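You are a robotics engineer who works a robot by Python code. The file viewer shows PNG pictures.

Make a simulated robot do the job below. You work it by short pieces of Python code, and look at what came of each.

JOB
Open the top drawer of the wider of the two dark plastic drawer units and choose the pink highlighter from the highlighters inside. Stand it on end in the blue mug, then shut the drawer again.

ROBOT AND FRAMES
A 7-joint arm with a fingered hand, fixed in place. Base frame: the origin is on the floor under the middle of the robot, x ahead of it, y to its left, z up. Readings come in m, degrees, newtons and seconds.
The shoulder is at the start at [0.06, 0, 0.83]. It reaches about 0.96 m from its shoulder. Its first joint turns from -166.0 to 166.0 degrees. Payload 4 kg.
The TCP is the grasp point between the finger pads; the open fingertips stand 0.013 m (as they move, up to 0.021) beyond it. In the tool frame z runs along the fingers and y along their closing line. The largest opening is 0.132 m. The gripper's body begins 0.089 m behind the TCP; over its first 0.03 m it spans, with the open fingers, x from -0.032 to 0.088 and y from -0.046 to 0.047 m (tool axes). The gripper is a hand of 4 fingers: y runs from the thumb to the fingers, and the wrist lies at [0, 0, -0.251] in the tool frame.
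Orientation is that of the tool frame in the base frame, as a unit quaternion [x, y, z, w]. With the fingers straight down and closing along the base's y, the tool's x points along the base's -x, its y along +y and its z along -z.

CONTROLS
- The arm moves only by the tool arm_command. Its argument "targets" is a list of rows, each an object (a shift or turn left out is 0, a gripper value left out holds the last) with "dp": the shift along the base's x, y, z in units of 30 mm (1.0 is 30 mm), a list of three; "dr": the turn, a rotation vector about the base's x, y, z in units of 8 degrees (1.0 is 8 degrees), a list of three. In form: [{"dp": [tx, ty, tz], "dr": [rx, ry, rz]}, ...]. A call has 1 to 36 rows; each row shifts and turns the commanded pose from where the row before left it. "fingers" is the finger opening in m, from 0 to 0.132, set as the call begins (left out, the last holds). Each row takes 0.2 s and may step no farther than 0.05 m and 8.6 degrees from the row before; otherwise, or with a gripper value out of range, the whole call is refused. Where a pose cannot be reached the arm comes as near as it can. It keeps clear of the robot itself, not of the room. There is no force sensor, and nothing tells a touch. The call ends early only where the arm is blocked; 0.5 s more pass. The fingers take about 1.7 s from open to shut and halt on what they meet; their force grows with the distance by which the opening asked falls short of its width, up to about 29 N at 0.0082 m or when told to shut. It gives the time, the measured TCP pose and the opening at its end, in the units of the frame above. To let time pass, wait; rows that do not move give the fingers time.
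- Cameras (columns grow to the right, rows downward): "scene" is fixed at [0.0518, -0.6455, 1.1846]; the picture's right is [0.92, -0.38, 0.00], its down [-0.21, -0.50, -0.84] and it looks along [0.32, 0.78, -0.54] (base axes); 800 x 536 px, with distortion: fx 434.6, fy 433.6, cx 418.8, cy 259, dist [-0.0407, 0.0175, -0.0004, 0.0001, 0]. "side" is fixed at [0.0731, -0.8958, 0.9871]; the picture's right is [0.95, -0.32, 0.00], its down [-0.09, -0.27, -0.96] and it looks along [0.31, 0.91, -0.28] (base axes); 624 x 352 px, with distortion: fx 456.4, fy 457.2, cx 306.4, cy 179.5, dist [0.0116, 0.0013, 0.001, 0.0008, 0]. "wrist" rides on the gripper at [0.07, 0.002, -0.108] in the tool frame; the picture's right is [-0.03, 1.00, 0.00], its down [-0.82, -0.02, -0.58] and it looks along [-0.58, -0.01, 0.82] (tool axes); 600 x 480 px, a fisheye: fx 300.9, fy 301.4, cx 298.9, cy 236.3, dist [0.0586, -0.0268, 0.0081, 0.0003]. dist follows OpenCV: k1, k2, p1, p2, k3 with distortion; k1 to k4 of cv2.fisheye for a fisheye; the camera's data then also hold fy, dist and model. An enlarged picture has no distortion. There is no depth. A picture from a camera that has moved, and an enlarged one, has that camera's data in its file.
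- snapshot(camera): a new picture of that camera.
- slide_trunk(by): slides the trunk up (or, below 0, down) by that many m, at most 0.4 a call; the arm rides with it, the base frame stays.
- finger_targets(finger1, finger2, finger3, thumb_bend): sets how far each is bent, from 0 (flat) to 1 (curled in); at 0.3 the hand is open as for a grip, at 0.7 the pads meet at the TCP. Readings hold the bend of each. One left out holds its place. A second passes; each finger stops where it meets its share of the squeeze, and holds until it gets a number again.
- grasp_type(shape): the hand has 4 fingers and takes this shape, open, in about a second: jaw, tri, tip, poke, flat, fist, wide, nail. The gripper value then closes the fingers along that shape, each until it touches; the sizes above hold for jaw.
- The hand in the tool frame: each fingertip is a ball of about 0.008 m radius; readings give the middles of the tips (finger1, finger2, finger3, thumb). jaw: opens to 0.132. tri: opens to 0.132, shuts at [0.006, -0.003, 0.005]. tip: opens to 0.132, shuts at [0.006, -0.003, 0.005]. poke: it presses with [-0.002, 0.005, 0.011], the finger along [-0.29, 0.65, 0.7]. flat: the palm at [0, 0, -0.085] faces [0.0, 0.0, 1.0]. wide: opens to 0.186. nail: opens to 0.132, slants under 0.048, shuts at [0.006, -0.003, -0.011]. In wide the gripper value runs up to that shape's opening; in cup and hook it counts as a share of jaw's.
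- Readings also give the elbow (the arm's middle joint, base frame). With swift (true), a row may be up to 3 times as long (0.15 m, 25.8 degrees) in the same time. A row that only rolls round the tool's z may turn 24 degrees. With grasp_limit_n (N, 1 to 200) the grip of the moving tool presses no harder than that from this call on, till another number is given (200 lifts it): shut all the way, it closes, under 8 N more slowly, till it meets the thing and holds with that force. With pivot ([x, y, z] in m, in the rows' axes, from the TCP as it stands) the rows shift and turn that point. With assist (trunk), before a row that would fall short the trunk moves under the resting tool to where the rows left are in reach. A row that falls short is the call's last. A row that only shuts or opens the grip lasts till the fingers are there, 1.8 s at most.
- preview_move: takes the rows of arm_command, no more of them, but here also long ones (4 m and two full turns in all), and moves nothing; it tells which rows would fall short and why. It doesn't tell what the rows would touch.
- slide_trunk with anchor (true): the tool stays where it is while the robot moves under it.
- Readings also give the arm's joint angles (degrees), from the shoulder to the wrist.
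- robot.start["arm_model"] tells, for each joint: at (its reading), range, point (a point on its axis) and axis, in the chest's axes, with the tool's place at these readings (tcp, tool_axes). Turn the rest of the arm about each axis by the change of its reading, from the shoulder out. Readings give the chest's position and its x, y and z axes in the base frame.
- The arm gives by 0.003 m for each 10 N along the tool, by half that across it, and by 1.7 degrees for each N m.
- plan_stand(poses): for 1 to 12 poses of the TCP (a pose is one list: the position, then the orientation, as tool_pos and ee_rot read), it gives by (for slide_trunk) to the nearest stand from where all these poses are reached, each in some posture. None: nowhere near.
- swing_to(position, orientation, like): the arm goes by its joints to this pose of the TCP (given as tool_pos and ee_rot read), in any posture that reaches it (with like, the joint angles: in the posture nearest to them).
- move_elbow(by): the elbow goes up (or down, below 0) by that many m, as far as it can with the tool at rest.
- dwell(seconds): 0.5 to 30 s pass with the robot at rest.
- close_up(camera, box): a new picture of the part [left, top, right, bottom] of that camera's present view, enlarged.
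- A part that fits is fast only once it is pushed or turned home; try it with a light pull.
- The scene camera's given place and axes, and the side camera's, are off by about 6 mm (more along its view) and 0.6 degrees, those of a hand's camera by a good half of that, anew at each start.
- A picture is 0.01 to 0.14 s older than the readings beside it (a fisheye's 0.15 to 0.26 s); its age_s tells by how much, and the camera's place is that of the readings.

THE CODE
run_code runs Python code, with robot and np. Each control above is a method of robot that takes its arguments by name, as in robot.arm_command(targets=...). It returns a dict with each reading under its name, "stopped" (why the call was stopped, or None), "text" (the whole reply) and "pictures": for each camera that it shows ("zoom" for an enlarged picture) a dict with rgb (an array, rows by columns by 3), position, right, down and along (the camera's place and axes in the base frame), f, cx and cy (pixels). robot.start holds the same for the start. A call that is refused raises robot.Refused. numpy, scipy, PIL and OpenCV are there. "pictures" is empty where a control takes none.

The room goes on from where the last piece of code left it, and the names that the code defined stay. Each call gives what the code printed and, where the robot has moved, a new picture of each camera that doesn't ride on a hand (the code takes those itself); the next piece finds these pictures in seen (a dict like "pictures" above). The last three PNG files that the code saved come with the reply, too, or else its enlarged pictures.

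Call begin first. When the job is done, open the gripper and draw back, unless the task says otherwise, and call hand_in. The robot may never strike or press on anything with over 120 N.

Request:
begin()

```text
The code runs in /workdir/runs/start0.
time: 0.0
tool_pos: [0.2563, -0.302, 0.938]
ee_rot: [0.001, 1.0, 0.0, 0.0]
grip_width: 0.1321
shape: jaw
bend: [0.3, 0.3, 0.3, 0.3]
fingertips: [[0.0178, 0.0734, 0.0047], [-0.0182, 0.0742, 0.005], [-0.018, -0.0737, 0.0052], [0.0182, -0.074, 0.0047]]
joint angles: [54.1, -1.5, -2.5, 99.8, -0.1, 81.7, -146.6]
elbow: [0.076, -0.024, 1.201]
trunk travel left (down, up): [-0.275, 0.315]
chest position: [0.0008, -0.0007, 0.829]
chest axes: [[1.0, 0.0, -0.0001], [0.0, 1.0, 0.0], [0.0001, 0.0, 1.0]]
at 0 s; pictures: scene, side
```

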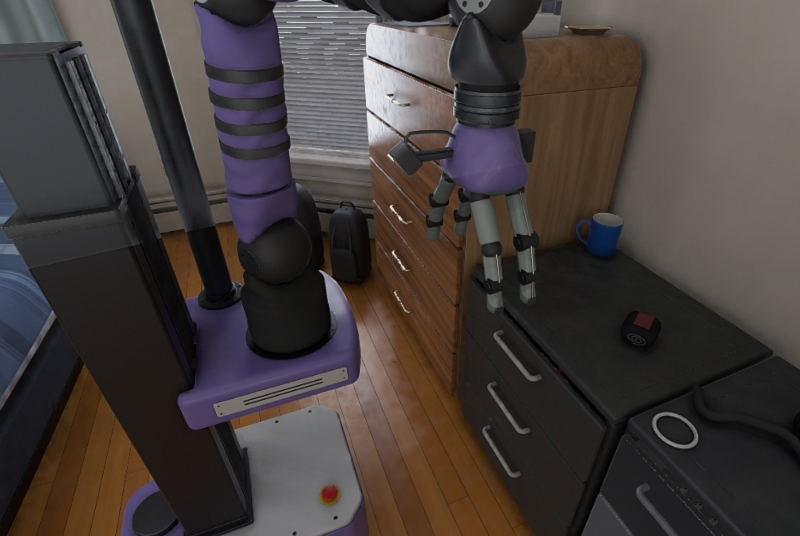

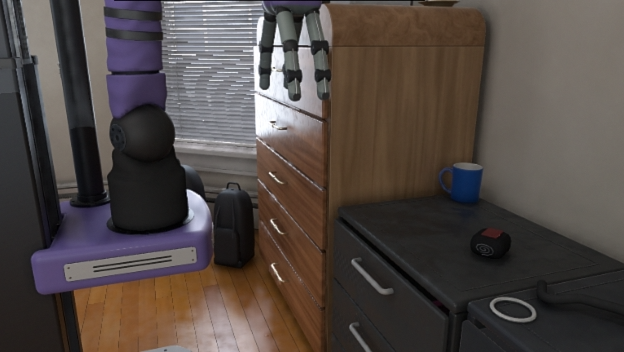

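```python
import numpy as np, cv2
from PIL import Image
print({k:(v if k not in('pictures','text') else None) for k,v in robot.start.items()})
for k,p in robot.start['pictures'].items():
    print(k,{a:b for a,b in p.items() if a!='rgb'})
r=robot.snapshot(camera='wrist')
p=r['pictures']['wrist'];print({a:b for a,b in p.items() if a!='rgb'})
Image.fromarray(p['rgb']).save('w.png')
r=robot.close_up(camera='scene',box=[440,190,800,536])
Image.fromarray(r['pictures']['zoom']['rgb']).save('z1.png')
print({a:b for a,b in r['pictures']['zoom'].items() if a!='rgb'})
r=robot.close_up(camera='side',box=[320,140,624,352])
Image.fromarray(r['pictures']['zoom']['rgb']).save('z2.png')
```

```text
{'stopped': None, 'text': None, 'time': 0.0, 'tool_pos': [0.2563, -0.302, 0.938], 'ee_rot': [0.001, 1.0, 0.0, 0.0], 'grip_width': 0.1321, 'shape': 'jaw', 'bend': [0.3, 0.3, 0.3, 0.3], 'fingertips': [[0.0178, 0.0734, 0.0047], [-0.0182, 0.0742, 0.005], [-0.018, -0.0737, 0.0052], [0.0182, -0.074, 0.0047]], 'joint angles': [54.1, -1.5, -2.5, 99.8, -0.1, 81.7, -146.6], 'elbow': [0.076, -0.024, 1.201], 'trunk travel left (down, up)': [-0.275, 0.315], 'chest position': [0.0008, -0.0007, 0.829], 'chest axes': [[1.0, 0.0, -0.0001], [0.0, 1.0, 0.0], [0.0001, 0.0, 1.0]], 'pictures': None, 'arm_model': {'at': [54.14, -1.49, -2.49, 99.79, -0.07, 81.7, -146.62], 'range': [[-164.0, 164.0], [-84.0, 118.0], [-147.0, 147.0], [2.0, 147.0], [-164.0, 164.0], [-115.0, 115.0], [-172.0, 172.0]], 'point': [[0.0599, 0.0, -0.1654], [0.0599, 0.0, 0.0002], [0.0582, 0.0023, 0.1111], [0.0749, -0.0235, 0.3707], [0.1354, -0.1155, 0.3925], [0.2577, -0.3011, 0.3601], [0.2577, -0.3011, 0.2901]], 'axis': [[0.0001, 0.0, -1.0], [0.8105, 0.5857, 0.0001], [-0.0153, 0.0211, 0.9997], [0.8352, 0.5499, 0.0012], [0.5443, -0.8264, -0.1443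], [0.8351, 0.5501, 0.0001], [0.0001, 0.0, -1.0]], 'slides': [False, False, False, False, False, False, False], 'tcp': [0.2577, -0.3011, 0.1088], 'tool_axes': [[-1.0, 0.0001, -0.0001], [0.0001, 1.0, 0.0], [0.0001, 0.0, -1.0]]}}
scene {'position': array([ 0.0518, -0.6455,  1.1846]), 'right': array([ 0.9241, -0.3823,  0.    ]), 'down': array([-0.2058, -0.4974, -0.8428]), 'along': array([ 0.3222,  0.7788, -0.5383]), 'f': 434.6, 'cx': 418.8, 'cy': 259.0, 'fy': 433.6, 'dist': array([-0.0407,  0.0175, -0.0004,  0.0001,  0.    ]), 'model': 'radial', 'age_s': 0.046}
wrist {'position': array([ 0.1873, -0.2989,  1.045 ]), 'right': array([ 2.400e-02,  9.997e-01, -4.000e-04]), 'down': array([ 0.8167, -0.0193,  0.5767]), 'along': array([ 0.5765, -0.0141, -0.817 ]), 'f': 300.9, 'cx': 298.9, 'cy': 236.3, 'fy': 301.4, 'dist': array([ 0.0586, -0.0268,  0.0081,  0.0003]), 'model': 'fisheye', 'age_s': 0.187}
side {'position': array([ 0.0731, -0.8958,  0.9871]), 'right': array([ 0.9463, -0.3234,  0.    ]), 'down': array([-0.0908, -0.2658, -0.9597]), 'along': array([ 0.3103,  0.9082, -0.2809]), 'f': 456.4, 'cx': 306.4, 'cy': 179.5, 'fy': 457.2, 'dist': array([0.0116, 0.0013, 0.001 , 0.0008, 0.    ]), 'model': 'radial', 'age_s': 0.059}
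{'position': array([ 0.1873, -0.2989,  1.045 ]), 'right': array([ 2.400e-02,  9.997e-01, -4.000e-04]), 'down': array([ 0.8167, -0.0193,  0.5767]), 'along': array([ 0.5765, -0.0141, -0.817 ]), 'f': 300.9, 'cx': 298.9, 'cy': 236.3, 'fy': 301.4, 'dist': array([ 0.0586, -0.0268,  0.0081,  0.0003]), 'model': 'fisheye', 'age_s': 0.187}
{'position': array([ 0.0518, -0.6455,  1.1846]), 'right': array([ 0.9241, -0.3823,  0.    ]), 'down': array([-0.2058, -0.4974, -0.8428]), 'along': array([ 0.3222,  0.7788, -0.5383]), 'f': 657.8, 'cx': 149.8, 'cy': 106.6, 'age_s': 0.046}
at 0 s; pictures: w.png, z1.png, z2.png
```

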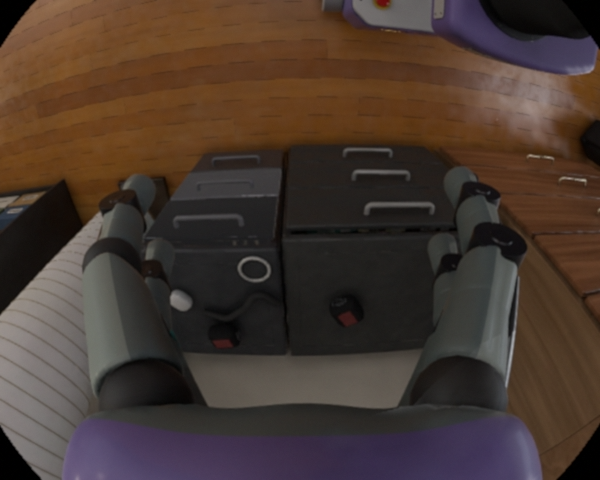

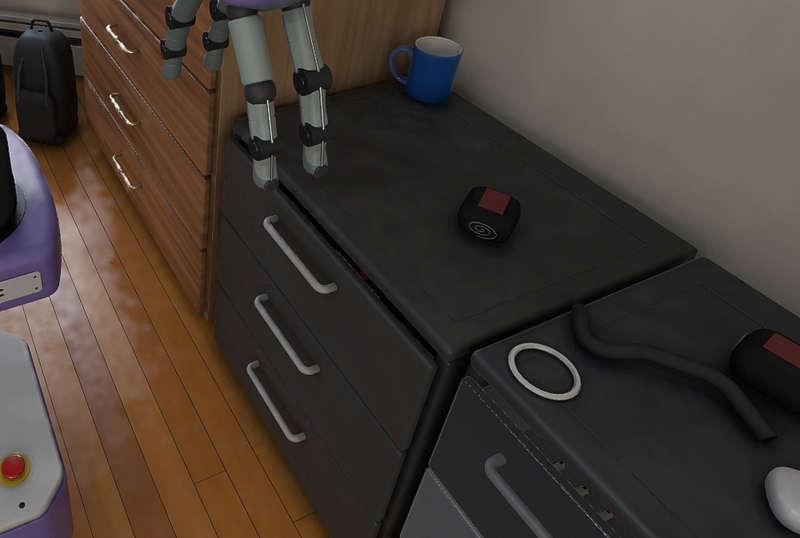

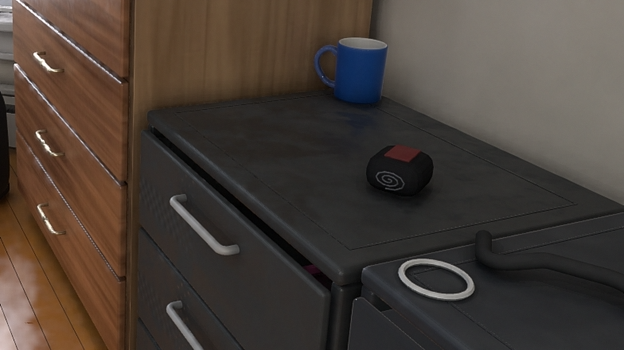

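```python
from scipy.spatial.transform import Rotation as Rot
def ray(p,u,v):
    K=np.array([[p['f'],0,p['cx']],[0,p.get('fy',p['f']),p['cy']],[0,0,1.]])
    pt=np.array([[[u,v]]],float)
    m=p.get('model')
    if m=='fisheye': x,y=cv2.fisheye.undistortPoints(pt,K,np.array(p['dist'],float)).ravel()
    elif m=='radial': x,y=cv2.undistortPoints(pt,K,np.array(p['dist'],float)).ravel()
    else: x,y=(u-p['cx'])/p['f'],(v-p['cy'])/p['f']
    d=np.array(p['right'])*x+np.array(p['down'])*y+np.array(p['along'])
    return np.array(p['position'],float),d/np.linalg.norm(d)
def proj(p,X):
    X=np.atleast_2d(np.array(X,float))-p['position']
    C=np.stack([X@p['right'],X@p['down'],X@p['along']],1)
    K=np.array([[p['f'],0,p['cx']],[0,p.get('fy',p['f']),p['cy']],[0,0,1.]])
    m=p.get('model')
    if m=='fisheye': o=cv2.fisheye.projectPoints(C[:,None,:],np.zeros(3),np.zeros(3),K,np.array(p['dist'],float))[0]
    else: o=cv2.projectPoints(C,np.zeros(3),np.zeros(3),K,np.array(p['dist'],float) if m=='radial' else np.zeros(5))[0]
    return o.reshape(-1,2)
def tri(*obs):
    A=np.zeros((3,3));b=np.zeros(3);rs=[]
    for p,u,v in obs:
        o,d=ray(p,u,v);M=np.eye(3)-np.outer(d,d);A+=M;b+=M@o;rs.append((o,M))
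    X=np.linalg.solve(A,b)
    return X.round(4),[round(float(np.linalg.norm(M@(X-o))),4) for o,M in rs]
def onplane(p,u,v,val,ax=2):
    o,d=ray(p,u,v);return (o+d*(val-o[ax])/d[ax]).round(4)
def zoom(cam,box,name=None):
    p=robot.close_up(camera=cam,box=box)['pictures']['zoom']
    if name: Image.fromarray(p['rgb']).save(name)
    return p
def snap(cam,name=None,s=1):
    p=robot.snapshot(camera=cam)['pictures'][cam]
    if name:
        im=Image.fromarray(p['rgb'])
        if s!=1: im=im.resize((int(im.width*s),int(im.height*s)),Image.LANCZOS)
        im.save(name)
    return p
W0=p
W0=snap('wrist')
Z1=zoom('scene',[440,190,800,536]);Z2=zoom('side',[320,140,624,352])
print('handle far',tri((Z1,268,221),(Z2,173,201),(W0,432,205)))
print('handle near',tri((Z1,322,290),(Z2,222,251),(W0,367,205)))
print('handle base near',tri((Z1,335,288),(Z2,238,249),(W0,366,213)))
print('top front near',tri((Z1,449,358),(Z2,340,275),(W0,284,237)))
print('top front far',tri((Z1,234,122),(Z2,149,112)))
print('top back near',tri((Z1,697,250),(W0,292,354)))
print('mug rim',tri((Z1,438,46),(Z2,362,43)))
print('ring',tri((Z1,544,371),(Z2,436,279),(W0,254,269)))
print('roll',tri((Z1,494,201),(Z2,402,153),(W0,347,318)))
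for uv in [(284,237),(292,354),(280,246),(286,354),(145,240),(183,351)]: print(uv,onplane(W0,*uv,0.6))
```

```text
handle far (array([ 0.4918, -0.0239,  0.5086]), [0.009, 0.0057, 0.0038])
handle near (array([ 0.4901, -0.1685,  0.5093]), [0.0068, 0.0046, 0.0027])
handle base near (array([ 0.511 , -0.169 ,  0.5071]), [0.0073, 0.0041, 0.0036])
top front near (array([ 0.5273, -0.3401,  0.5664]), [0.0073, 0.0041, 0.0039])
top front far (array([0.5097, 0.1156, 0.5924]), [0.0037, 0.0037])
top back near (array([ 0.9647, -0.3378,  0.551 ]), [0.0029, 0.0029])
mug rim (array([0.8488, 0.0609, 0.6879]), [0.0044, 0.0044])
ring (array([ 0.5886, -0.4024,  0.5884]), [0.0058, 0.0039, 0.0024])
roll (array([ 0.7075, -0.2087,  0.6241]), [0.0069, 0.004, 0.0031])
(284, 237) [ 0.5022 -0.3336  0.6   ]
(292, 354) [ 0.8828 -0.334   0.6   ]
(280, 246) [ 0.5225 -0.3422  0.6   ]
(286, 354) [ 0.8826 -0.35    0.6   ]
(145, 240) [ 0.503  -0.6106  0.6   ]
(183, 351) [ 0.8852 -0.6398  0.6   ]
at 0 s; pictures: 006_zoom.png, 007_zoom.png
```

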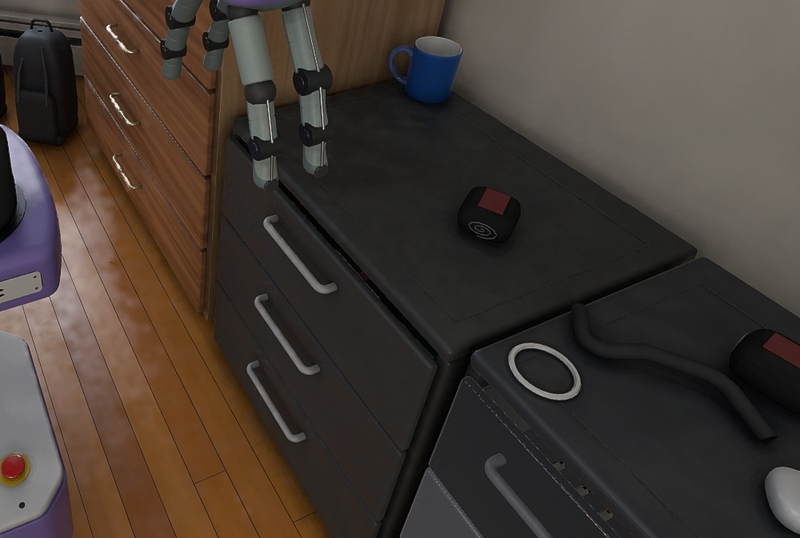

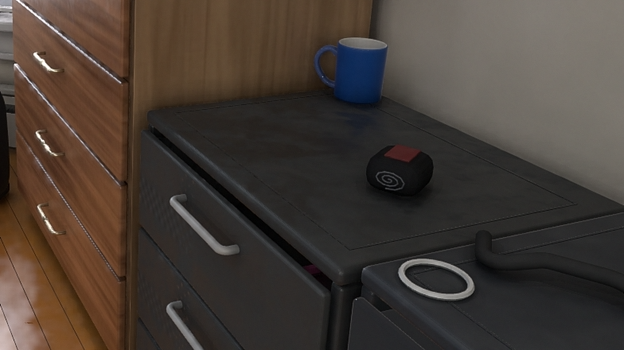

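```python
S={'r':robot.start}
def cur():
    r=S['r'];return np.array(r['tool_pos'],float),Rot.from_quat(r['ee_rot'])
def rep(r):
    S['r']=r
    print('t',r['time'],'pos',r['tool_pos'],'rot',r['ee_rot'],'w',r['grip_width'],'j',r['joint angles'],'el',r['elbow'],'chest',r['chest position'][2],'stop',r['stopped'])
    return r
def mkrows(p0,R0,p1,R1,step=0.03,astep=7.):
    dp=np.array(p1,float)-p0;dr=np.degrees((R1*R0.inv()).as_rotvec())
    n=int(max(1,np.ceil(np.linalg.norm(dp)/step-1e-6),np.ceil(np.linalg.norm(dr)/astep-1e-6)))
    return [{'dp':(dp/n/0.03).tolist(),'dr':(dr/n/8).tolist()} for _ in range(n)]
def goto(p=None,R=None,step=0.03,astep=7.,preview=False,**kw):
    p0,R0=cur()
    rows=mkrows(p0,R0,p0 if p is None else p,R0 if R is None else R,step,astep)
    if preview:
        print(robot.preview_move(targets=rows[:36])['text']);return
    while rows:
        r=robot.arm_command(targets=rows[:36],**kw);rows=rows[36:]
        if r['stopped']: print(r['text']);break
    return rep(r)
def Rzy(z,y):
    z=np.array(z,float);z/=np.linalg.norm(z);y=np.array(y,float);y=y-z*(y@z);y/=np.linalg.norm(y)
    return Rot.from_matrix(np.stack([np.cross(y,z),y,z],1))
Rdown=Rzy([0,0,-1],[0,1,0])
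goto([0.36,-0.10,0.80],Rdown,preview=True)
r=goto([0.36,-0.10,0.80],Rdown)
print(r['text'])
W1=snap('wrist','w1.png',2)
```

```text
every row is in reach
fingertips at the last pose, as now bent (base frame): [[0.343, -0.026, 0.796], [0.379, -0.025, 0.796], [0.379, -0.173, 0.796], [0.343, -0.174, 0.796]]
t 2.3 pos [0.3618, -0.0991, 0.8009] rot [0.001, 1.0, -0.001, -0.001] w 0.1321 j [35.8, -2.7, 17.1, 125.5, 0.8, 57.1, -109.1] el [0.0821, -0.0003, 1.202] chest 0.829 stop None
time: 2.3
tool_pos: [0.3618, -0.0991, 0.8009]
ee_rot: [0.001, 1.0, -0.001, -0.001]
grip_width: 0.1321
shape: jaw
bend: [0.3, 0.3, 0.3, 0.3]
fingertips: [[0.0178, 0.0734, 0.0047], [-0.0182, 0.0742, 0.005], [-0.018, -0.0737, 0.0052], [0.0182, -0.074, 0.0047]]
joint angles: [35.8, -2.7, 17.1, 125.5, 0.8, 57.1, -109.1]
elbow: [0.0821, -0.0003, 1.202]
joints allow a turn about the tool's z of: [280.0, -60.0]
trunk travel left (down, up): [-0.275, 0.315]
chest position: [0.0008, -0.0007, 0.829]
chest axes: [[1.0, 0.0, -0.0001], [0.0, 1.0, -0.0001], [0.0001, 0.0001, 1.0]]
at 2 s; pictures: scene, side, w1.png
```

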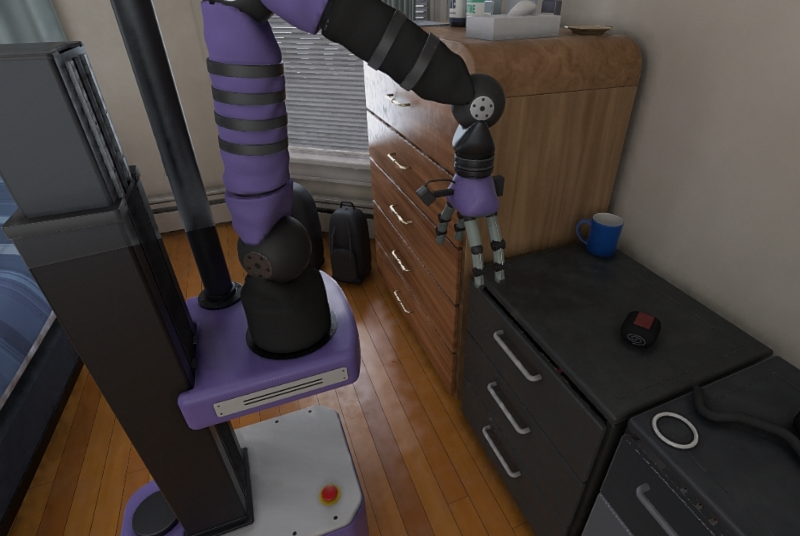

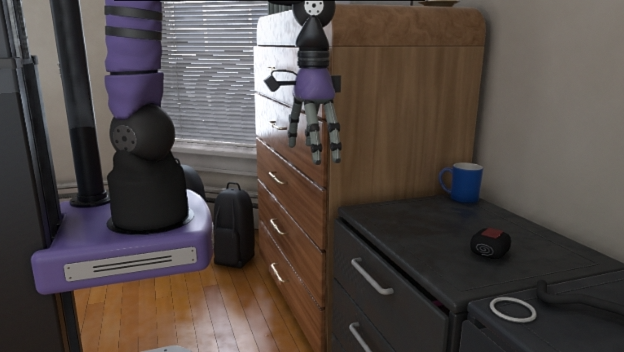

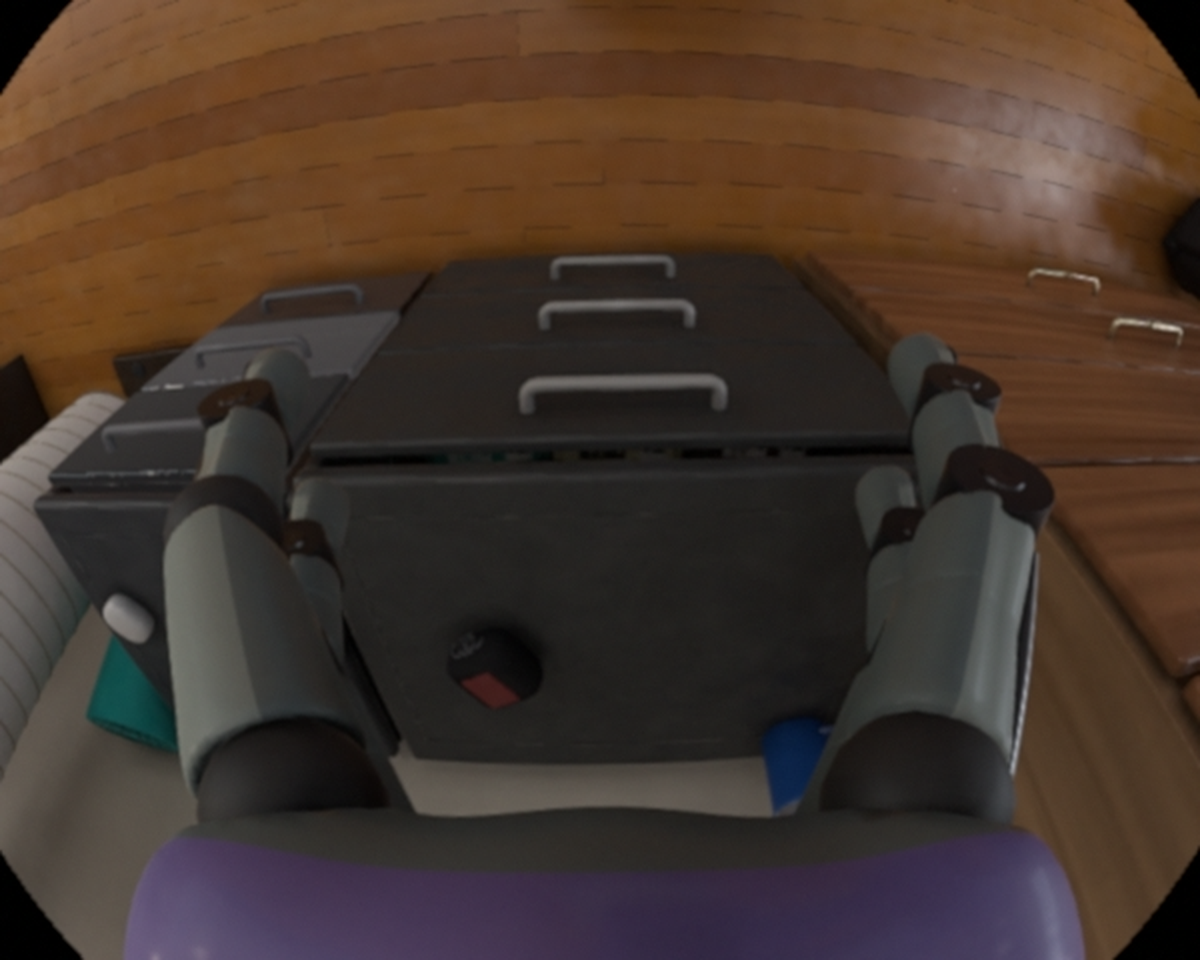

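```python
goto([0.38,-0.10,0.62],Rdown)
W2=snap('wrist','w2.png',2)
goto([0.40,-0.10,0.68],Rdown)
goto([0.56,-0.10,0.68],Rdown)
W3=snap('wrist','w3.png',2)
```

```text
t 4.1 pos [0.3788, -0.1, 0.6219] rot [0.001, 1.0, 0.0, -0.001] w 0.1321 j [29.0, 21.8, 13.1, 135.2, -11.9, 24.0, -96.0] el [0.2155, -0.0763, 1.1588] chest 0.829 stop None
t 5.1 pos [0.4014, -0.1004, 0.6781] rot [-0.003, 1.0, 0.002, 0.002] w 0.1321 j [31.4, 15.8, 16.7, 129.2, -7.3, 35.7, -99.6] el [0.1819, -0.0598, 1.1779] chest 0.829 stop None
t 6.8 pos [0.5567, -0.0989, 0.6801] rot [0.001, 1.0, -0.002, -0.003] w 0.1321 j [23.5, 34.2, 17.0, 97.5, -12.6, 50.4, -90.9] el [0.2847, -0.0877, 1.1161] chest 0.8293 stop None
at 7 s; pictures: scene, side, w2.png, w3.png
```

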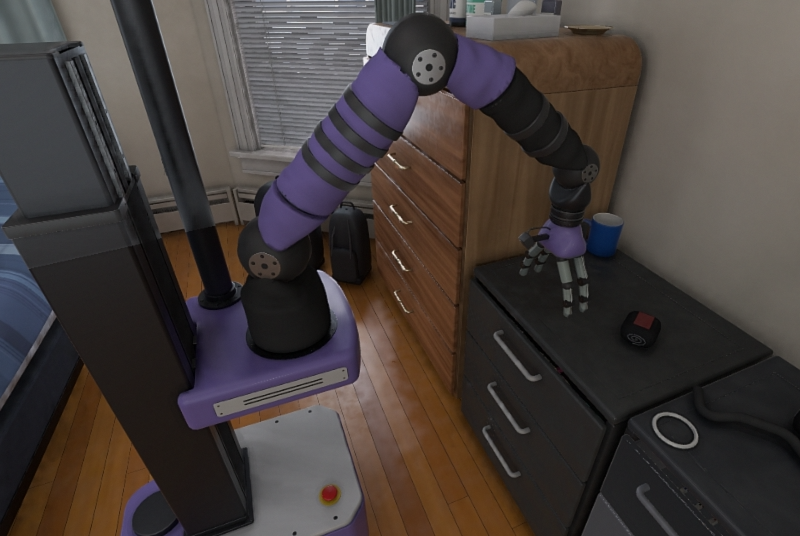

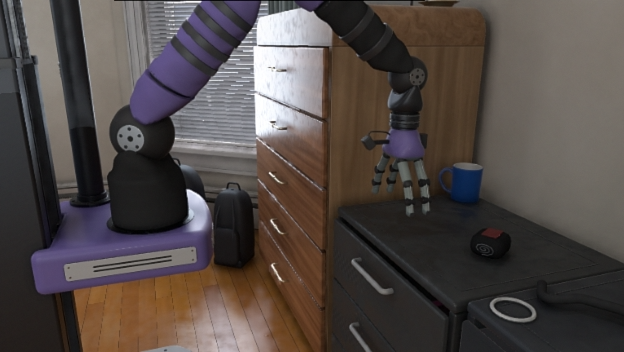

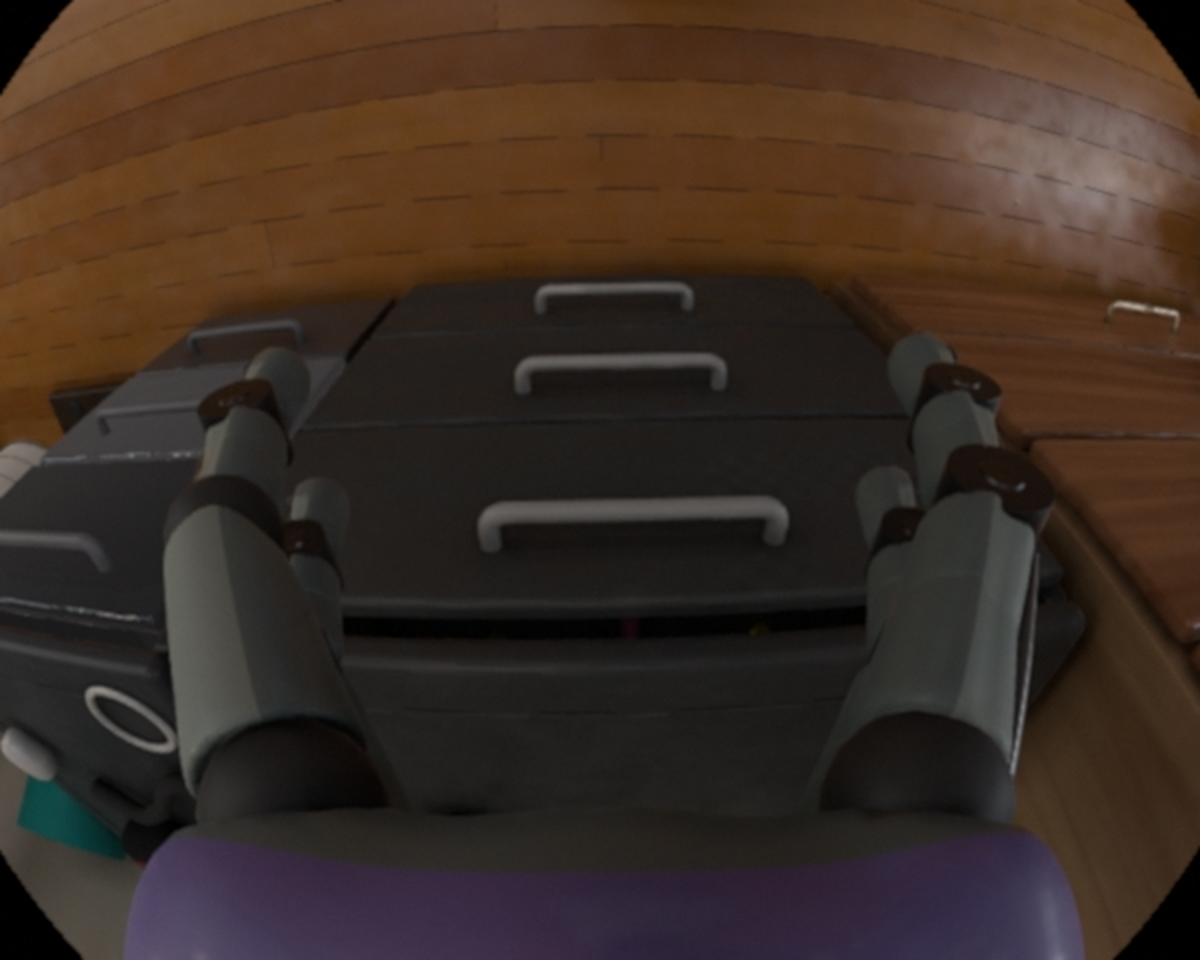

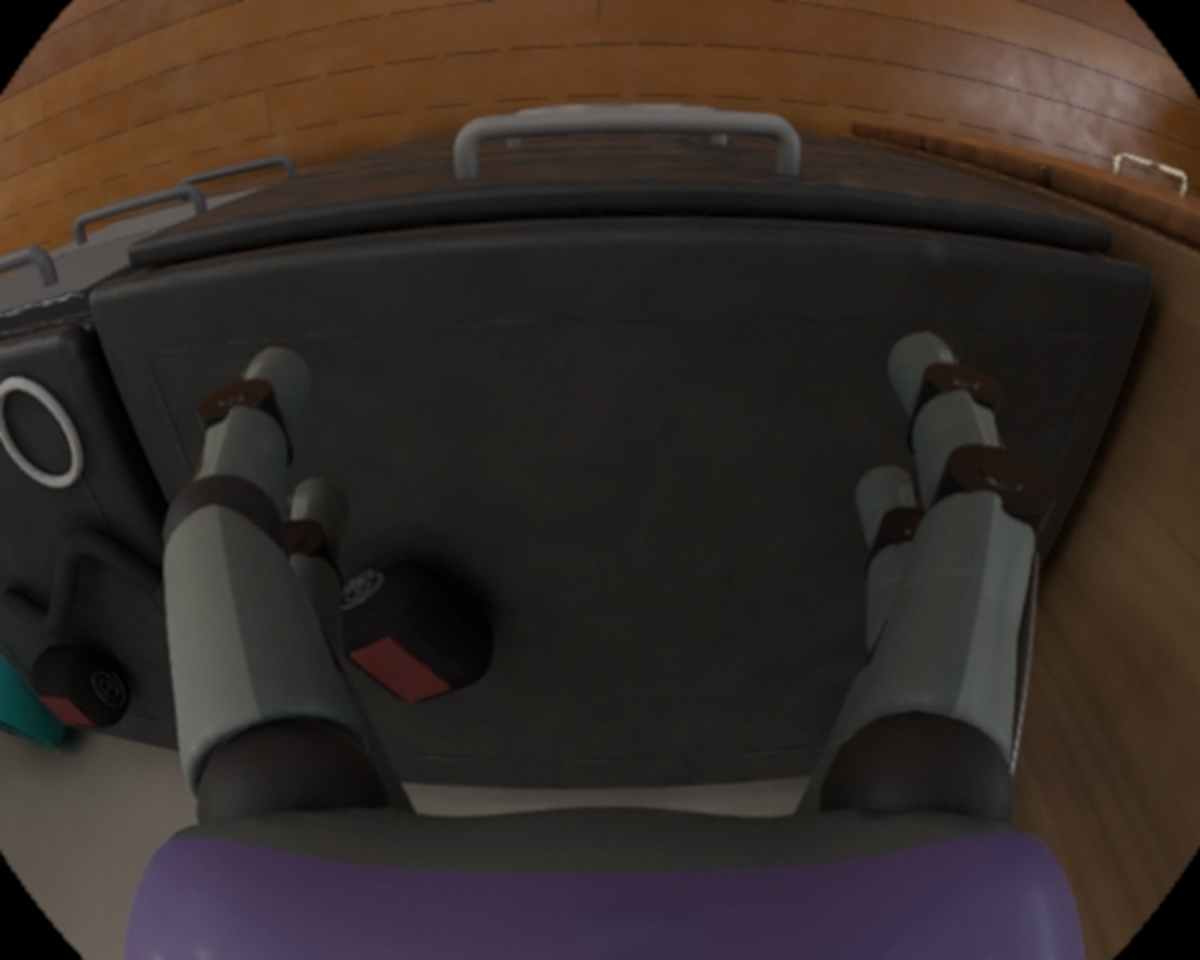

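```python
def h(p,u,v): return (p,(u-0.5)/2,(v-0.5)/2)
print('bar mid',tri(h(W1,623,382),h(W2,634,510),h(W3,628,119)))
print('corner -y',tri(h(W1,531,388),h(W2,494,517),h(W3,472,134)))
print('corner +y',tri(h(W1,715,384),h(W2,772,510),h(W3,783,130)))
print('foot -y',tri(h(W1,527,409),h(W2,491,543),h(W3,466,177)))
print('foot +y',tri(h(W1,719,405),h(W2,775,537),h(W3,787,174)))
print('face top corner -y',tri(h(W1,312,448),h(W3,131,253)))
print('face top corner +y',tri(h(W2,1062,570),h(W3,1110,235)))
print('top corner +y',tri(h(W2,1083,622),h(W3,1149,275)))
print('top corner -y',tri(h(W0,568,474),h(W1,296,478),h(W3,91,298)))
print('red patch',tri(h(W1,459,683),h(W3,348,655)))
print('ring',tri(h(W0,508,538),h(W2,130,719),h(W3,38,432)))
print('diam',onplane(*h(W3,628,107),0.51),onplane(*h(W3,628,132),0.51))
print('face top edge',onplane(*h(W3,628,183),0.56),onplane(*h(W3,628,215),0.56),onplane(*h(W3,628,222),0.58))
print('face line', [onplane(*h(W2,630,v),0.517,0) for v in (421,600,617,640,662)])
print('back',onplane(*h(W3,600,787),0.585),onplane(*h(W1,600,763),0.585))
```

```text
bar mid (array([ 0.4991, -0.0841,  0.4929]), [0.0025, 0.0015, 0.0011])
corner -y (array([ 0.5019, -0.1554,  0.4934]), [0.0029, 0.0018, 0.0015])
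corner +y (array([ 0.5025, -0.0119,  0.4915]), [0.0022, 0.0016, 0.0008])
foot -y (array([ 0.5225, -0.1606,  0.4899]), [0.0027, 0.0015, 0.0018])
foot +y (array([ 0.5241, -0.0066,  0.4875]), [0.0017, 0.0008, 0.001])
face top corner -y (array([ 0.5242, -0.3245,  0.54  ]), [0.001, 0.001])
face top corner +y (array([0.5272, 0.1678, 0.526 ]), [0.0, 0.0])
top corner +y (array([0.5377, 0.1696, 0.5584]), [0.0004, 0.0004])
top corner -y (array([ 0.536 , -0.3372,  0.5593]), [0.0046, 0.0036, 0.0043])
red patch (array([ 0.7037, -0.2214,  0.6219]), [0.0006, 0.0006])
ring (array([ 0.5977, -0.4031,  0.5781]), [0.0007, 0.0007, 0.0013])
diam [ 0.4925 -0.0855  0.51  ] [ 0.5035 -0.0857  0.51  ]
face top edge [ 0.5194 -0.088   0.56  ] [ 0.5315 -0.0882  0.56  ] [ 0.5301 -0.089   0.58  ]
face line [array([ 0.517 , -0.0813,  0.3709]), array([ 0.517 , -0.0884,  0.5355]), array([ 0.517 , -0.0888,  0.5461]), array([ 0.517 , -0.0893,  0.5595]), array([ 0.517 , -0.0898,  0.5716])]
back [ 0.9099 -0.1094  0.585 ] [ 0.9103 -0.11    0.585 ]
at 7 s; pictures: none, as the robot has not moved
```

```python
SC=robot.start['pictures']['scene'];SD=robot.start['pictures']['side']
print('pink',tri((Z1,365,277),(Z2,313,270),h(W2,630,628)))
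print('shelf plate corner',tri((SC,347,368),(SD,197,248)),tri((SC,215,403),(SD,63,265)))
print('shelf corner',tri((SC,359,378),(SD,212,264)),tri((SC,358,335),(SD,211,222)))
print('base', onplane(SC,364,500,0.2),onplane(SC,340,412,0.2),tri((SC,330,493),(W0,383,1)))
def Rh(th,yaw=0):
    t=np.radians(th);return Rot.from_euler('z',yaw,degrees=True)*Rzy([np.cos(t),0,-np.sin(t)],[np.sin(t),0,np.cos(t)])
def prev(poses,**kw):
    p0,R0=cur();rows=[]
    for p,R in poses:
        dp=np.array(p,float)-p0;dr=np.degrees((R*R0.inv()).as_rotvec())
        rows.append({'dp':(dp/0.03).tolist(),'dr':(dr/8).tolist()});p0,R0=np.array(p,float),R
    print(robot.preview_move(targets=rows,**kw)['text'])
for th in (45,55,65):
    print('---',th)
    prev([([0.42,-0.1,0.68],Rh(90)),([0.44,-0.1,0.56],Rh(th)),([0.5,-0.1,0.495],Rh(th))]+[([x,-0.1,0.495],Rh(th)) for x in (0.45,0.42,0.39,0.36,0.33,0.30,0.27,0.24)])
```

```text
pink (array([ 0.6712, -0.0883,  0.4006]), [0.0223, 0.0068, 0.018])
shelf plate corner (array([ 0.1329, -0.1299,  0.6438]), [0.0031, 0.0031]) (array([-0.0772, -0.1239,  0.6432]), [0.0067, 0.0067])
shelf corner (array([ 0.1552, -0.123 ,  0.6049]), [0.0003, 0.0003]) (array([ 0.1643, -0.0936,  0.6756]), [0.0034, 0.0034])
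base [ 0.1378 -0.1129  0.2   ] [0.1464 0.1443 0.2   ] (array([ 0.0663, -0.0966,  0.2522]), [0.0032, 0.0032])
--- 45
would fall short: row 2, 3, 5, 6, 7, 8, 9, 10, 11 (row 2: joint 4 at its end (1 is at the shoulder); short by 0.041 m and 16.0 degrees; the last pose is in reach with the trunk moved by 0.15 m; with assist the robot looks for a place from which the rows are in reach)
fingertips at the last pose, as now bent (base frame): [[0.298, -0.083, 0.544], [0.298, -0.119, 0.544], [0.194, -0.119, 0.439], [0.194, -0.083, 0.439]]
--- 55
would fall short: row 2, 5, 6, 7, 8, 9, 10, 11 (row 2: joint 4 at its end (1 is at the shoulder); short by 0.011 m and 4.0 degrees; the last pose is in reach with the trunk moved by 0.2 m; with assist the robot looks for a place from which the rows are in reach)
fingertips at the last pose, as now bent (base frame): [[0.306, -0.083, 0.533], [0.306, -0.119, 0.534], [0.185, -0.119, 0.449], [0.185, -0.083, 0.448]]
--- 65
would fall short: row 6, 7, 8, 9, 10, 11 (row 6: joint 4 at its end (1 is at the shoulder); short by 0.009 m and 0.0 degrees; the last pose is in reach with the trunk moved by 0.25 m; with assist the robot looks for a place from which the rows are in reach)
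fingertips at the last pose, as now bent (base frame): [[0.312, -0.083, 0.522], [0.312, -0.119, 0.522], [0.178, -0.119, 0.459], [0.178, -0.083, 0.459]]
at 7 s; pictures: scene, side
```

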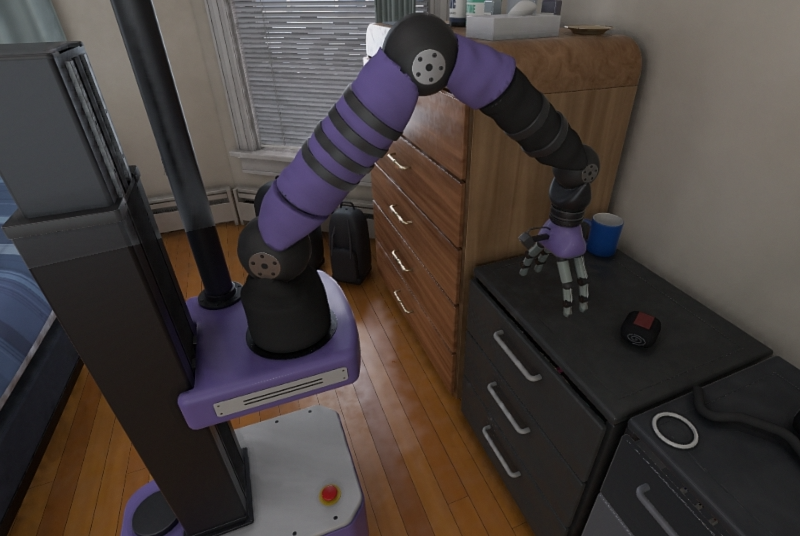

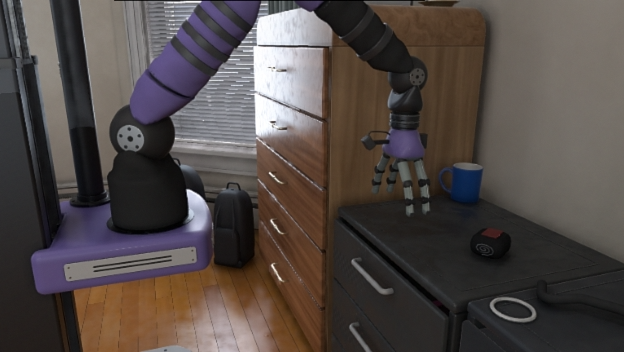

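```python
goto([0.45,-0.10,0.68],Rdown)
rep(robot.slide_trunk(by=0.25))
for th in (45,55,65):
    print('---',th)
    prev([([0.42,-0.1,0.72],Rh(90)),([0.44,-0.1,0.56],Rh(th)),([0.5,-0.1,0.495],Rh(th))]+[([x,-0.1,0.495],Rh(th)) for x in (0.45,0.42,0.39,0.36,0.33,0.30,0.27,0.24)])
```

```text
t 7.9 pos [0.4516, -0.1014, 0.6796] rot [0.002, 1.0, 0.001, 0.005] w 0.1321 j [30.2, 21.3, 18.5, 120.3, -10.1, 39.4, -94.9] el [0.2121, -0.0746, 1.1618] chest 0.8292 stop None
t 11.5 pos [0.4535, -0.1006, 0.9297] rot [-0.003, 1.0, 0.001, 0.003] w 0.1321 j [30.5, 21.3, 18.8, 120.0, -10.3, 39.9, -95.2] el [0.2087, -0.0735, 1.4106] chest 1.0774 stop None
--- 45
every row is in reach
fingertips at the last pose, as now bent (base frame): [[0.294, -0.083, 0.545], [0.294, -0.119, 0.545], [0.19, -0.118, 0.44], [0.19, -0.082, 0.44]]
--- 55
every row is in reach
fingertips at the last pose, as now bent (base frame): [[0.302, -0.083, 0.534], [0.302, -0.119, 0.534], [0.181, -0.118, 0.449], [0.181, -0.082, 0.449]]
--- 65
every row is in reach
fingertips at the last pose, as now bent (base frame): [[0.308, -0.083, 0.523], [0.308, -0.119, 0.523], [0.173, -0.118, 0.46], [0.174, -0.082, 0.46]]
at 11 s; pictures: scene, side
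```

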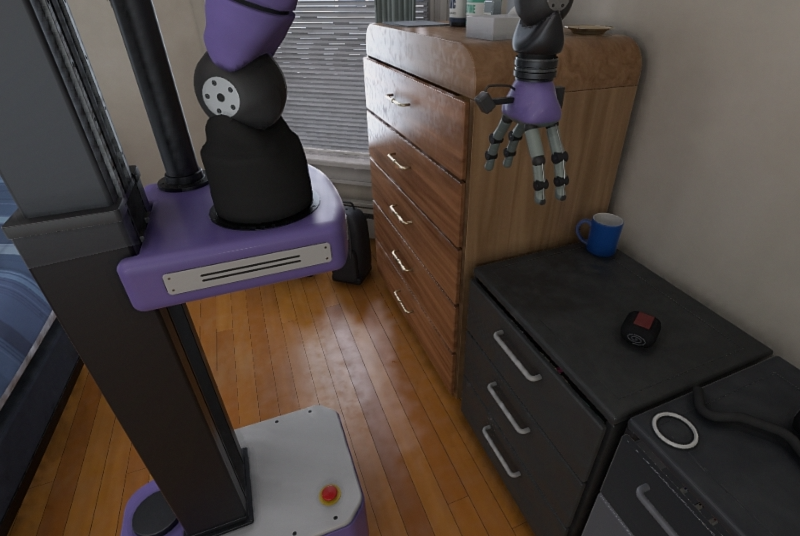

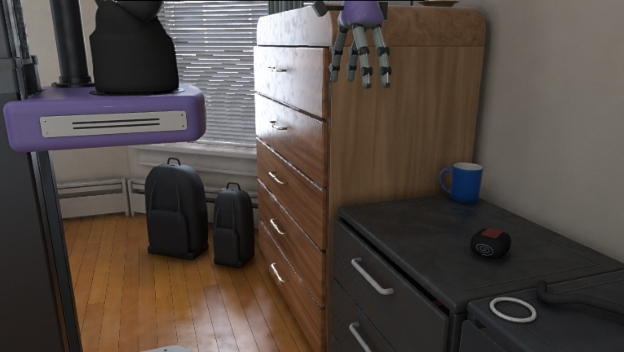

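```python
TH=40;RH=Rh(TH);zh=RH.apply([0,0,1]);BAR=np.array([0.499,-0.084,0.494])
prev([([0.42,-0.1,0.72],Rh(90)),(BAR-0.06*zh,RH),(BAR,RH)]+[([x,-0.084,0.494],RH) for x in (0.45,0.42,0.39,0.36,0.33,0.30,0.27,0.24)])
goto([0.42,-0.1,0.72],Rh(90),fingers=0.03)
goto(BAR-0.06*zh,RH)
r=goto(BAR-0.035*zh,RH,step=0.015)
print(r['fingertips'])
W4=snap('wrist','w.png',2)
zoom('side',[300,200,440,320],'z1.png');zoom('scene',[430,270,590,420],'z2.png');
```

```text
every row is in reach
fingertips at the last pose, as now bent (base frame): [[0.29, -0.067, 0.548], [0.29, -0.103, 0.548], [0.195, -0.102, 0.435], [0.195, -0.066, 0.435]]
t 14.4 pos [0.4166, -0.1025, 0.7199] rot [0.709, 0.705, -0.001, -0.002] w 0.0292 j [14.5, 48.3, -1.8, 125.9, 13.5, 6.2, -28.9] el [0.3514, -0.0761, 1.2971] chest 1.0774 stop None
t 16.5 pos [0.4552, -0.0831, 0.5338] rot [0.638, 0.641, 0.301, 0.303] w 0.0294 j [40.4, 99.5, 11.0, 114.3, -23.9, -73.7, -31.0] el [0.3395, -0.2274, 0.9838] chest 1.0799 stop None
t 17.2 pos [0.4731, -0.0835, 0.515] rot [0.643, 0.64, 0.298, 0.297] w 0.0294 j [39.3, 100.8, 12.1, 109.4, -22.6, -69.8, -29.7] el [0.3409, -0.218, 0.9743] chest 1.0798 stop None
[[0.0176, 0.023, 0.0046], [-0.0181, 0.0235, 0.0049], [-0.0178, -0.0231, 0.0054], [0.018, -0.0226, 0.0056]]
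at 17 s; pictures: scene, side, w.png, z1.png, z2.png
```

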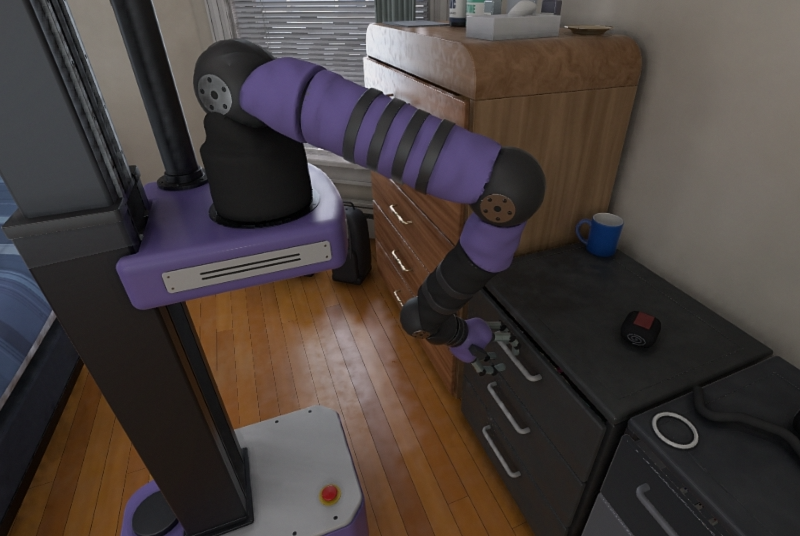

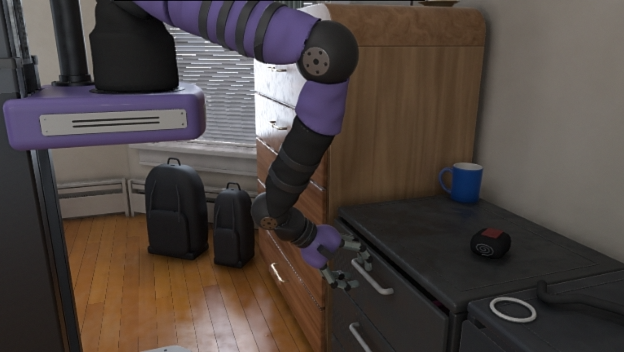

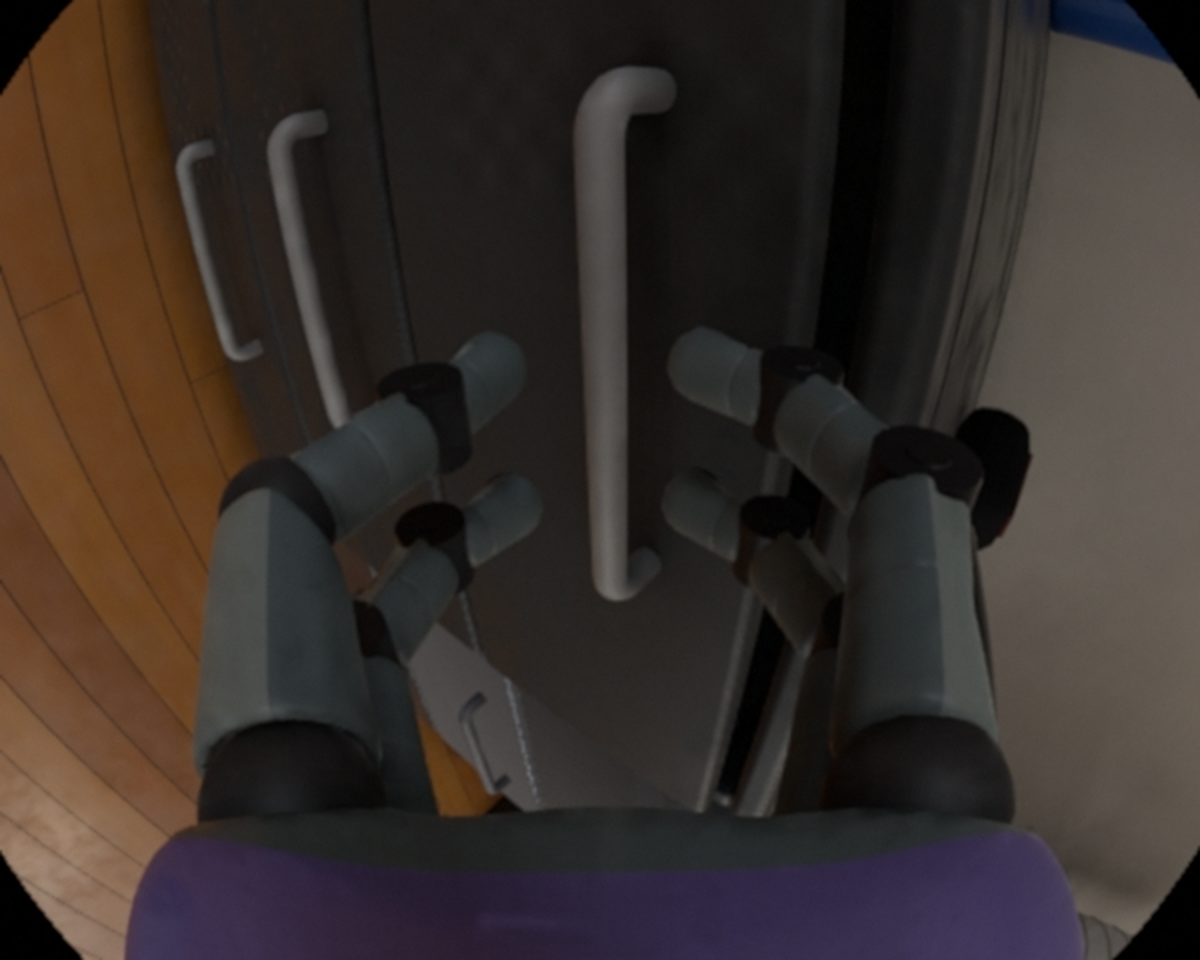

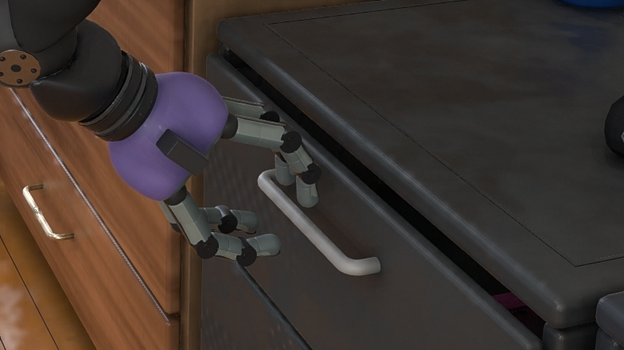

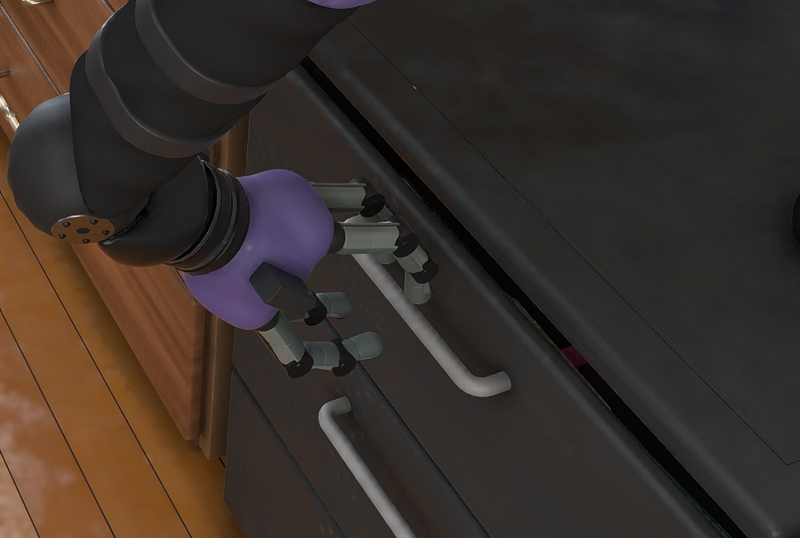

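```python
def intool(p,u,v,val,ax=0):
    o,d=ray(p,u,v);P,R=cur();o=R.inv().apply(o-P);d=R.inv().apply(d)
    return (o+d*(val-o[ax])/d[ax]).round(4)
for n,uv,x in [('tip',(703,364),.018),('tipL',(491,368),.018),('dip',(803,362),.027),('dipL',(423,378),.027),('pip',(928,452),.029),('tip2',(694,503),-.018),('tip2L',(510,506),-.018)]:
    print(n,intool(*h(W4,*uv),x))
print('corner +y',tri(h(W1,715,384),h(W2,772,510),h(W3,783,130),h(W4,610,100)))
print('corner -y',tri(h(W1,531,388),h(W2,494,517),h(W3,472,134),h(W4,613,580)))
print('foot +y',tri(h(W1,719,405),h(W2,775,537),h(W3,787,174),h(W4,664,90)))
print('foot -y',tri(h(W1,527,409),h(W2,491,543),h(W3,466,177),h(W4,650,562)))
for th in (20,25,30):
    R=Rh(th)
    prev([(BAR-0.035*R.apply([0,0,1]),R),(BAR,R)]+[([x,-0.084,0.494],R) for x in (0.45,0.42,0.39,0.36,0.33,0.30,0.27,0.24)])
```

```text
tip [0.018  0.0217 0.005 ]
tipL [ 0.018  -0.0223  0.0055]
dip [ 0.027   0.0365 -0.0133]
dipL [ 0.027  -0.0298 -0.0165]
pip [ 0.029   0.0449 -0.0454]
tip2 [-0.018   0.022   0.0046]
tip2L [-0.018  -0.0221  0.0049]
corner +y (array([ 0.5014, -0.0131,  0.4951]), [0.0019, 0.0028, 0.0002, 0.0015])
corner -y (array([ 0.5009, -0.1554,  0.4949]), [0.0031, 0.0019, 0.0011, 0.0012])
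foot +y (array([ 0.5211, -0.0094,  0.4949]), [0.0023, 0.0035, 0.0015, 0.0031])
foot -y (array([ 0.5198, -0.16  ,  0.4953]), [0.0027, 0.003, 0.0019, 0.002])
would fall short: row 4, 5, 6, 7, 8, 9, 10 (row 4: joint 2 at its end (1 is at the shoulder); short by 0.004 m and 0.0 degrees; the last pose is in reach with the trunk moved by -0.05 m; with assist the robot looks for a place from which the rows are in reach)
fingertips at the last pose, as now bent (base frame): [[0.251, -0.066, 0.515], [0.251, -0.102, 0.515], [0.236, -0.102, 0.472], [0.236, -0.066, 0.472]]
would fall short: row 6, 7, 8, 9, 10 (row 6: joint 2 at its end (1 is at the shoulder); short by 0.011 m and 0.0 degrees; the last pose is in reach with the trunk moved by -0.05 m; with assist the robot looks for a place from which the rows are in reach)
fingertips at the last pose, as now bent (base frame): [[0.253, -0.066, 0.514], [0.253, -0.102, 0.514], [0.234, -0.102, 0.473], [0.234, -0.066, 0.473]]
would fall short: row 8, 9, 10 (row 8: joint 2 at its end (1 is at the shoulder); short by 0.011 m and 0.0 degrees; another posture of the arm reaches the last pose; with assist the robot looks for a place from which the rows are in reach)
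fingertips at the last pose, as now bent (base frame): [[0.255, -0.066, 0.513], [0.255, -0.102, 0.513], [0.232, -0.102, 0.473], [0.232, -0.066, 0.473]]
at 17 s; pictures: scene, side
```

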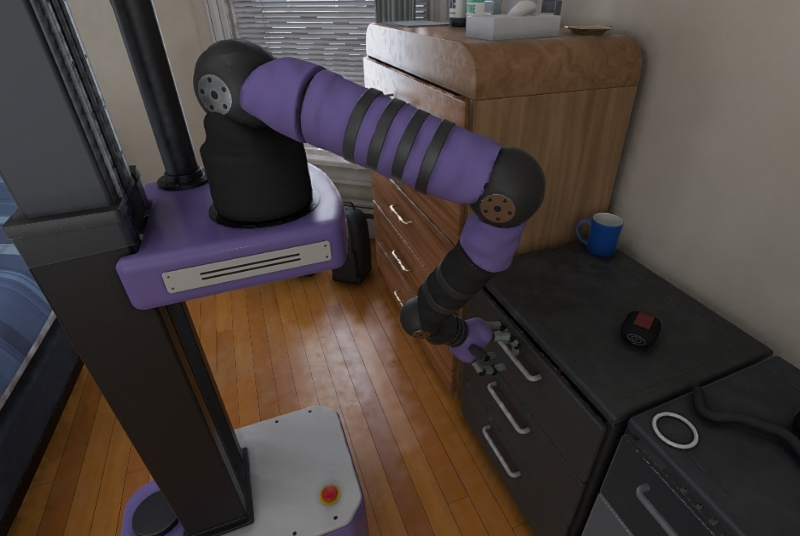

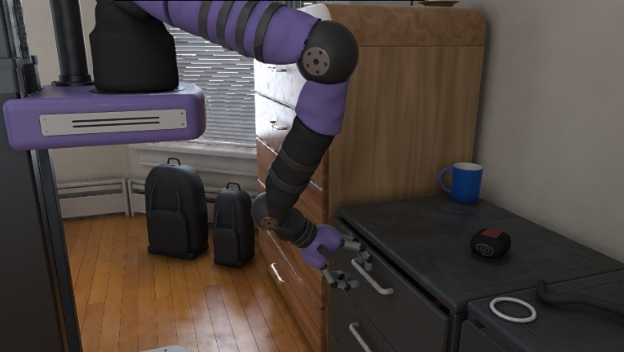

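```python
rep(robot.slide_trunk(by=-0.04,anchor=True))
TH=32;RH=Rh(TH);zh=RH.apply([0,0,1]);BAR=np.array([0.499,-0.084,0.495])
prev([(BAR-0.035*zh,RH),(BAR,RH)]+[([x,-0.084,0.495],RH) for x in (0.45,0.42,0.39,0.36,0.33,0.30,0.27,0.24,0.21)])
goto(BAR-0.03*zh,RH,fingers=0.025)
goto(BAR-0.012*zh,RH,step=0.008)
W5=snap('wrist','w0.png',2)
r=goto(BAR-0.001*zh,RH,step=0.004)
print(r['fingertips'])
W6=snap('wrist','w.png',2)
zoom('side',[320,230,410,300],'z1.png');
```

```text
t 18.5 pos [0.4736, -0.0844, 0.5167] rot [0.643, 0.64, 0.297, 0.298] w 0.0294 j [39.8, 95.0, 12.9, 116.8, -21.2, -71.1, -30.9] el [0.3463, -0.2262, 0.9742] chest 1.0409 stop None
every row is in reach
fingertips at the last pose, as now bent (base frame): [[0.226, -0.065, 0.512], [0.226, -0.101, 0.512], [0.202, -0.101, 0.473], [0.202, -0.065, 0.473]]
t 19.4 pos [0.4714, -0.0845, 0.5091] rot [0.619, 0.619, 0.343, 0.34] w 0.0248 j [41.3, 101.0, 11.1, 112.5, -28.8, -79.2, -30.2] el [0.3317, -0.2275, 0.9325] chest 1.0409 stop None
t 20.3 pos [0.4914, -0.0816, 0.5037] rot [0.616, 0.618, 0.345, 0.345] w 0.0252 j [40.2, 101.4, 12.3, 109.4, -27.8, -77.3, -29.7] el [0.3348, -0.2261, 0.9349] chest 1.0409 stop None
t 21.2 pos [0.4963, -0.0861, 0.4949] rot [0.622, 0.616, 0.341, 0.342] w 0.0252 j [40.0, 102.1, 12.5, 107.4, -27.3, -75.8, -28.9] el [0.3365, -0.222, 0.9279] chest 1.0409 stop None
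[[0.0182, 0.0185, 0.0049], [-0.0181, 0.0187, 0.0045], [-0.0175, -0.0201, 0.0047], [0.0183, -0.0193, 0.0051]]
at 21 s; pictures: scene, side, w0.png, w.png, z1.png
```

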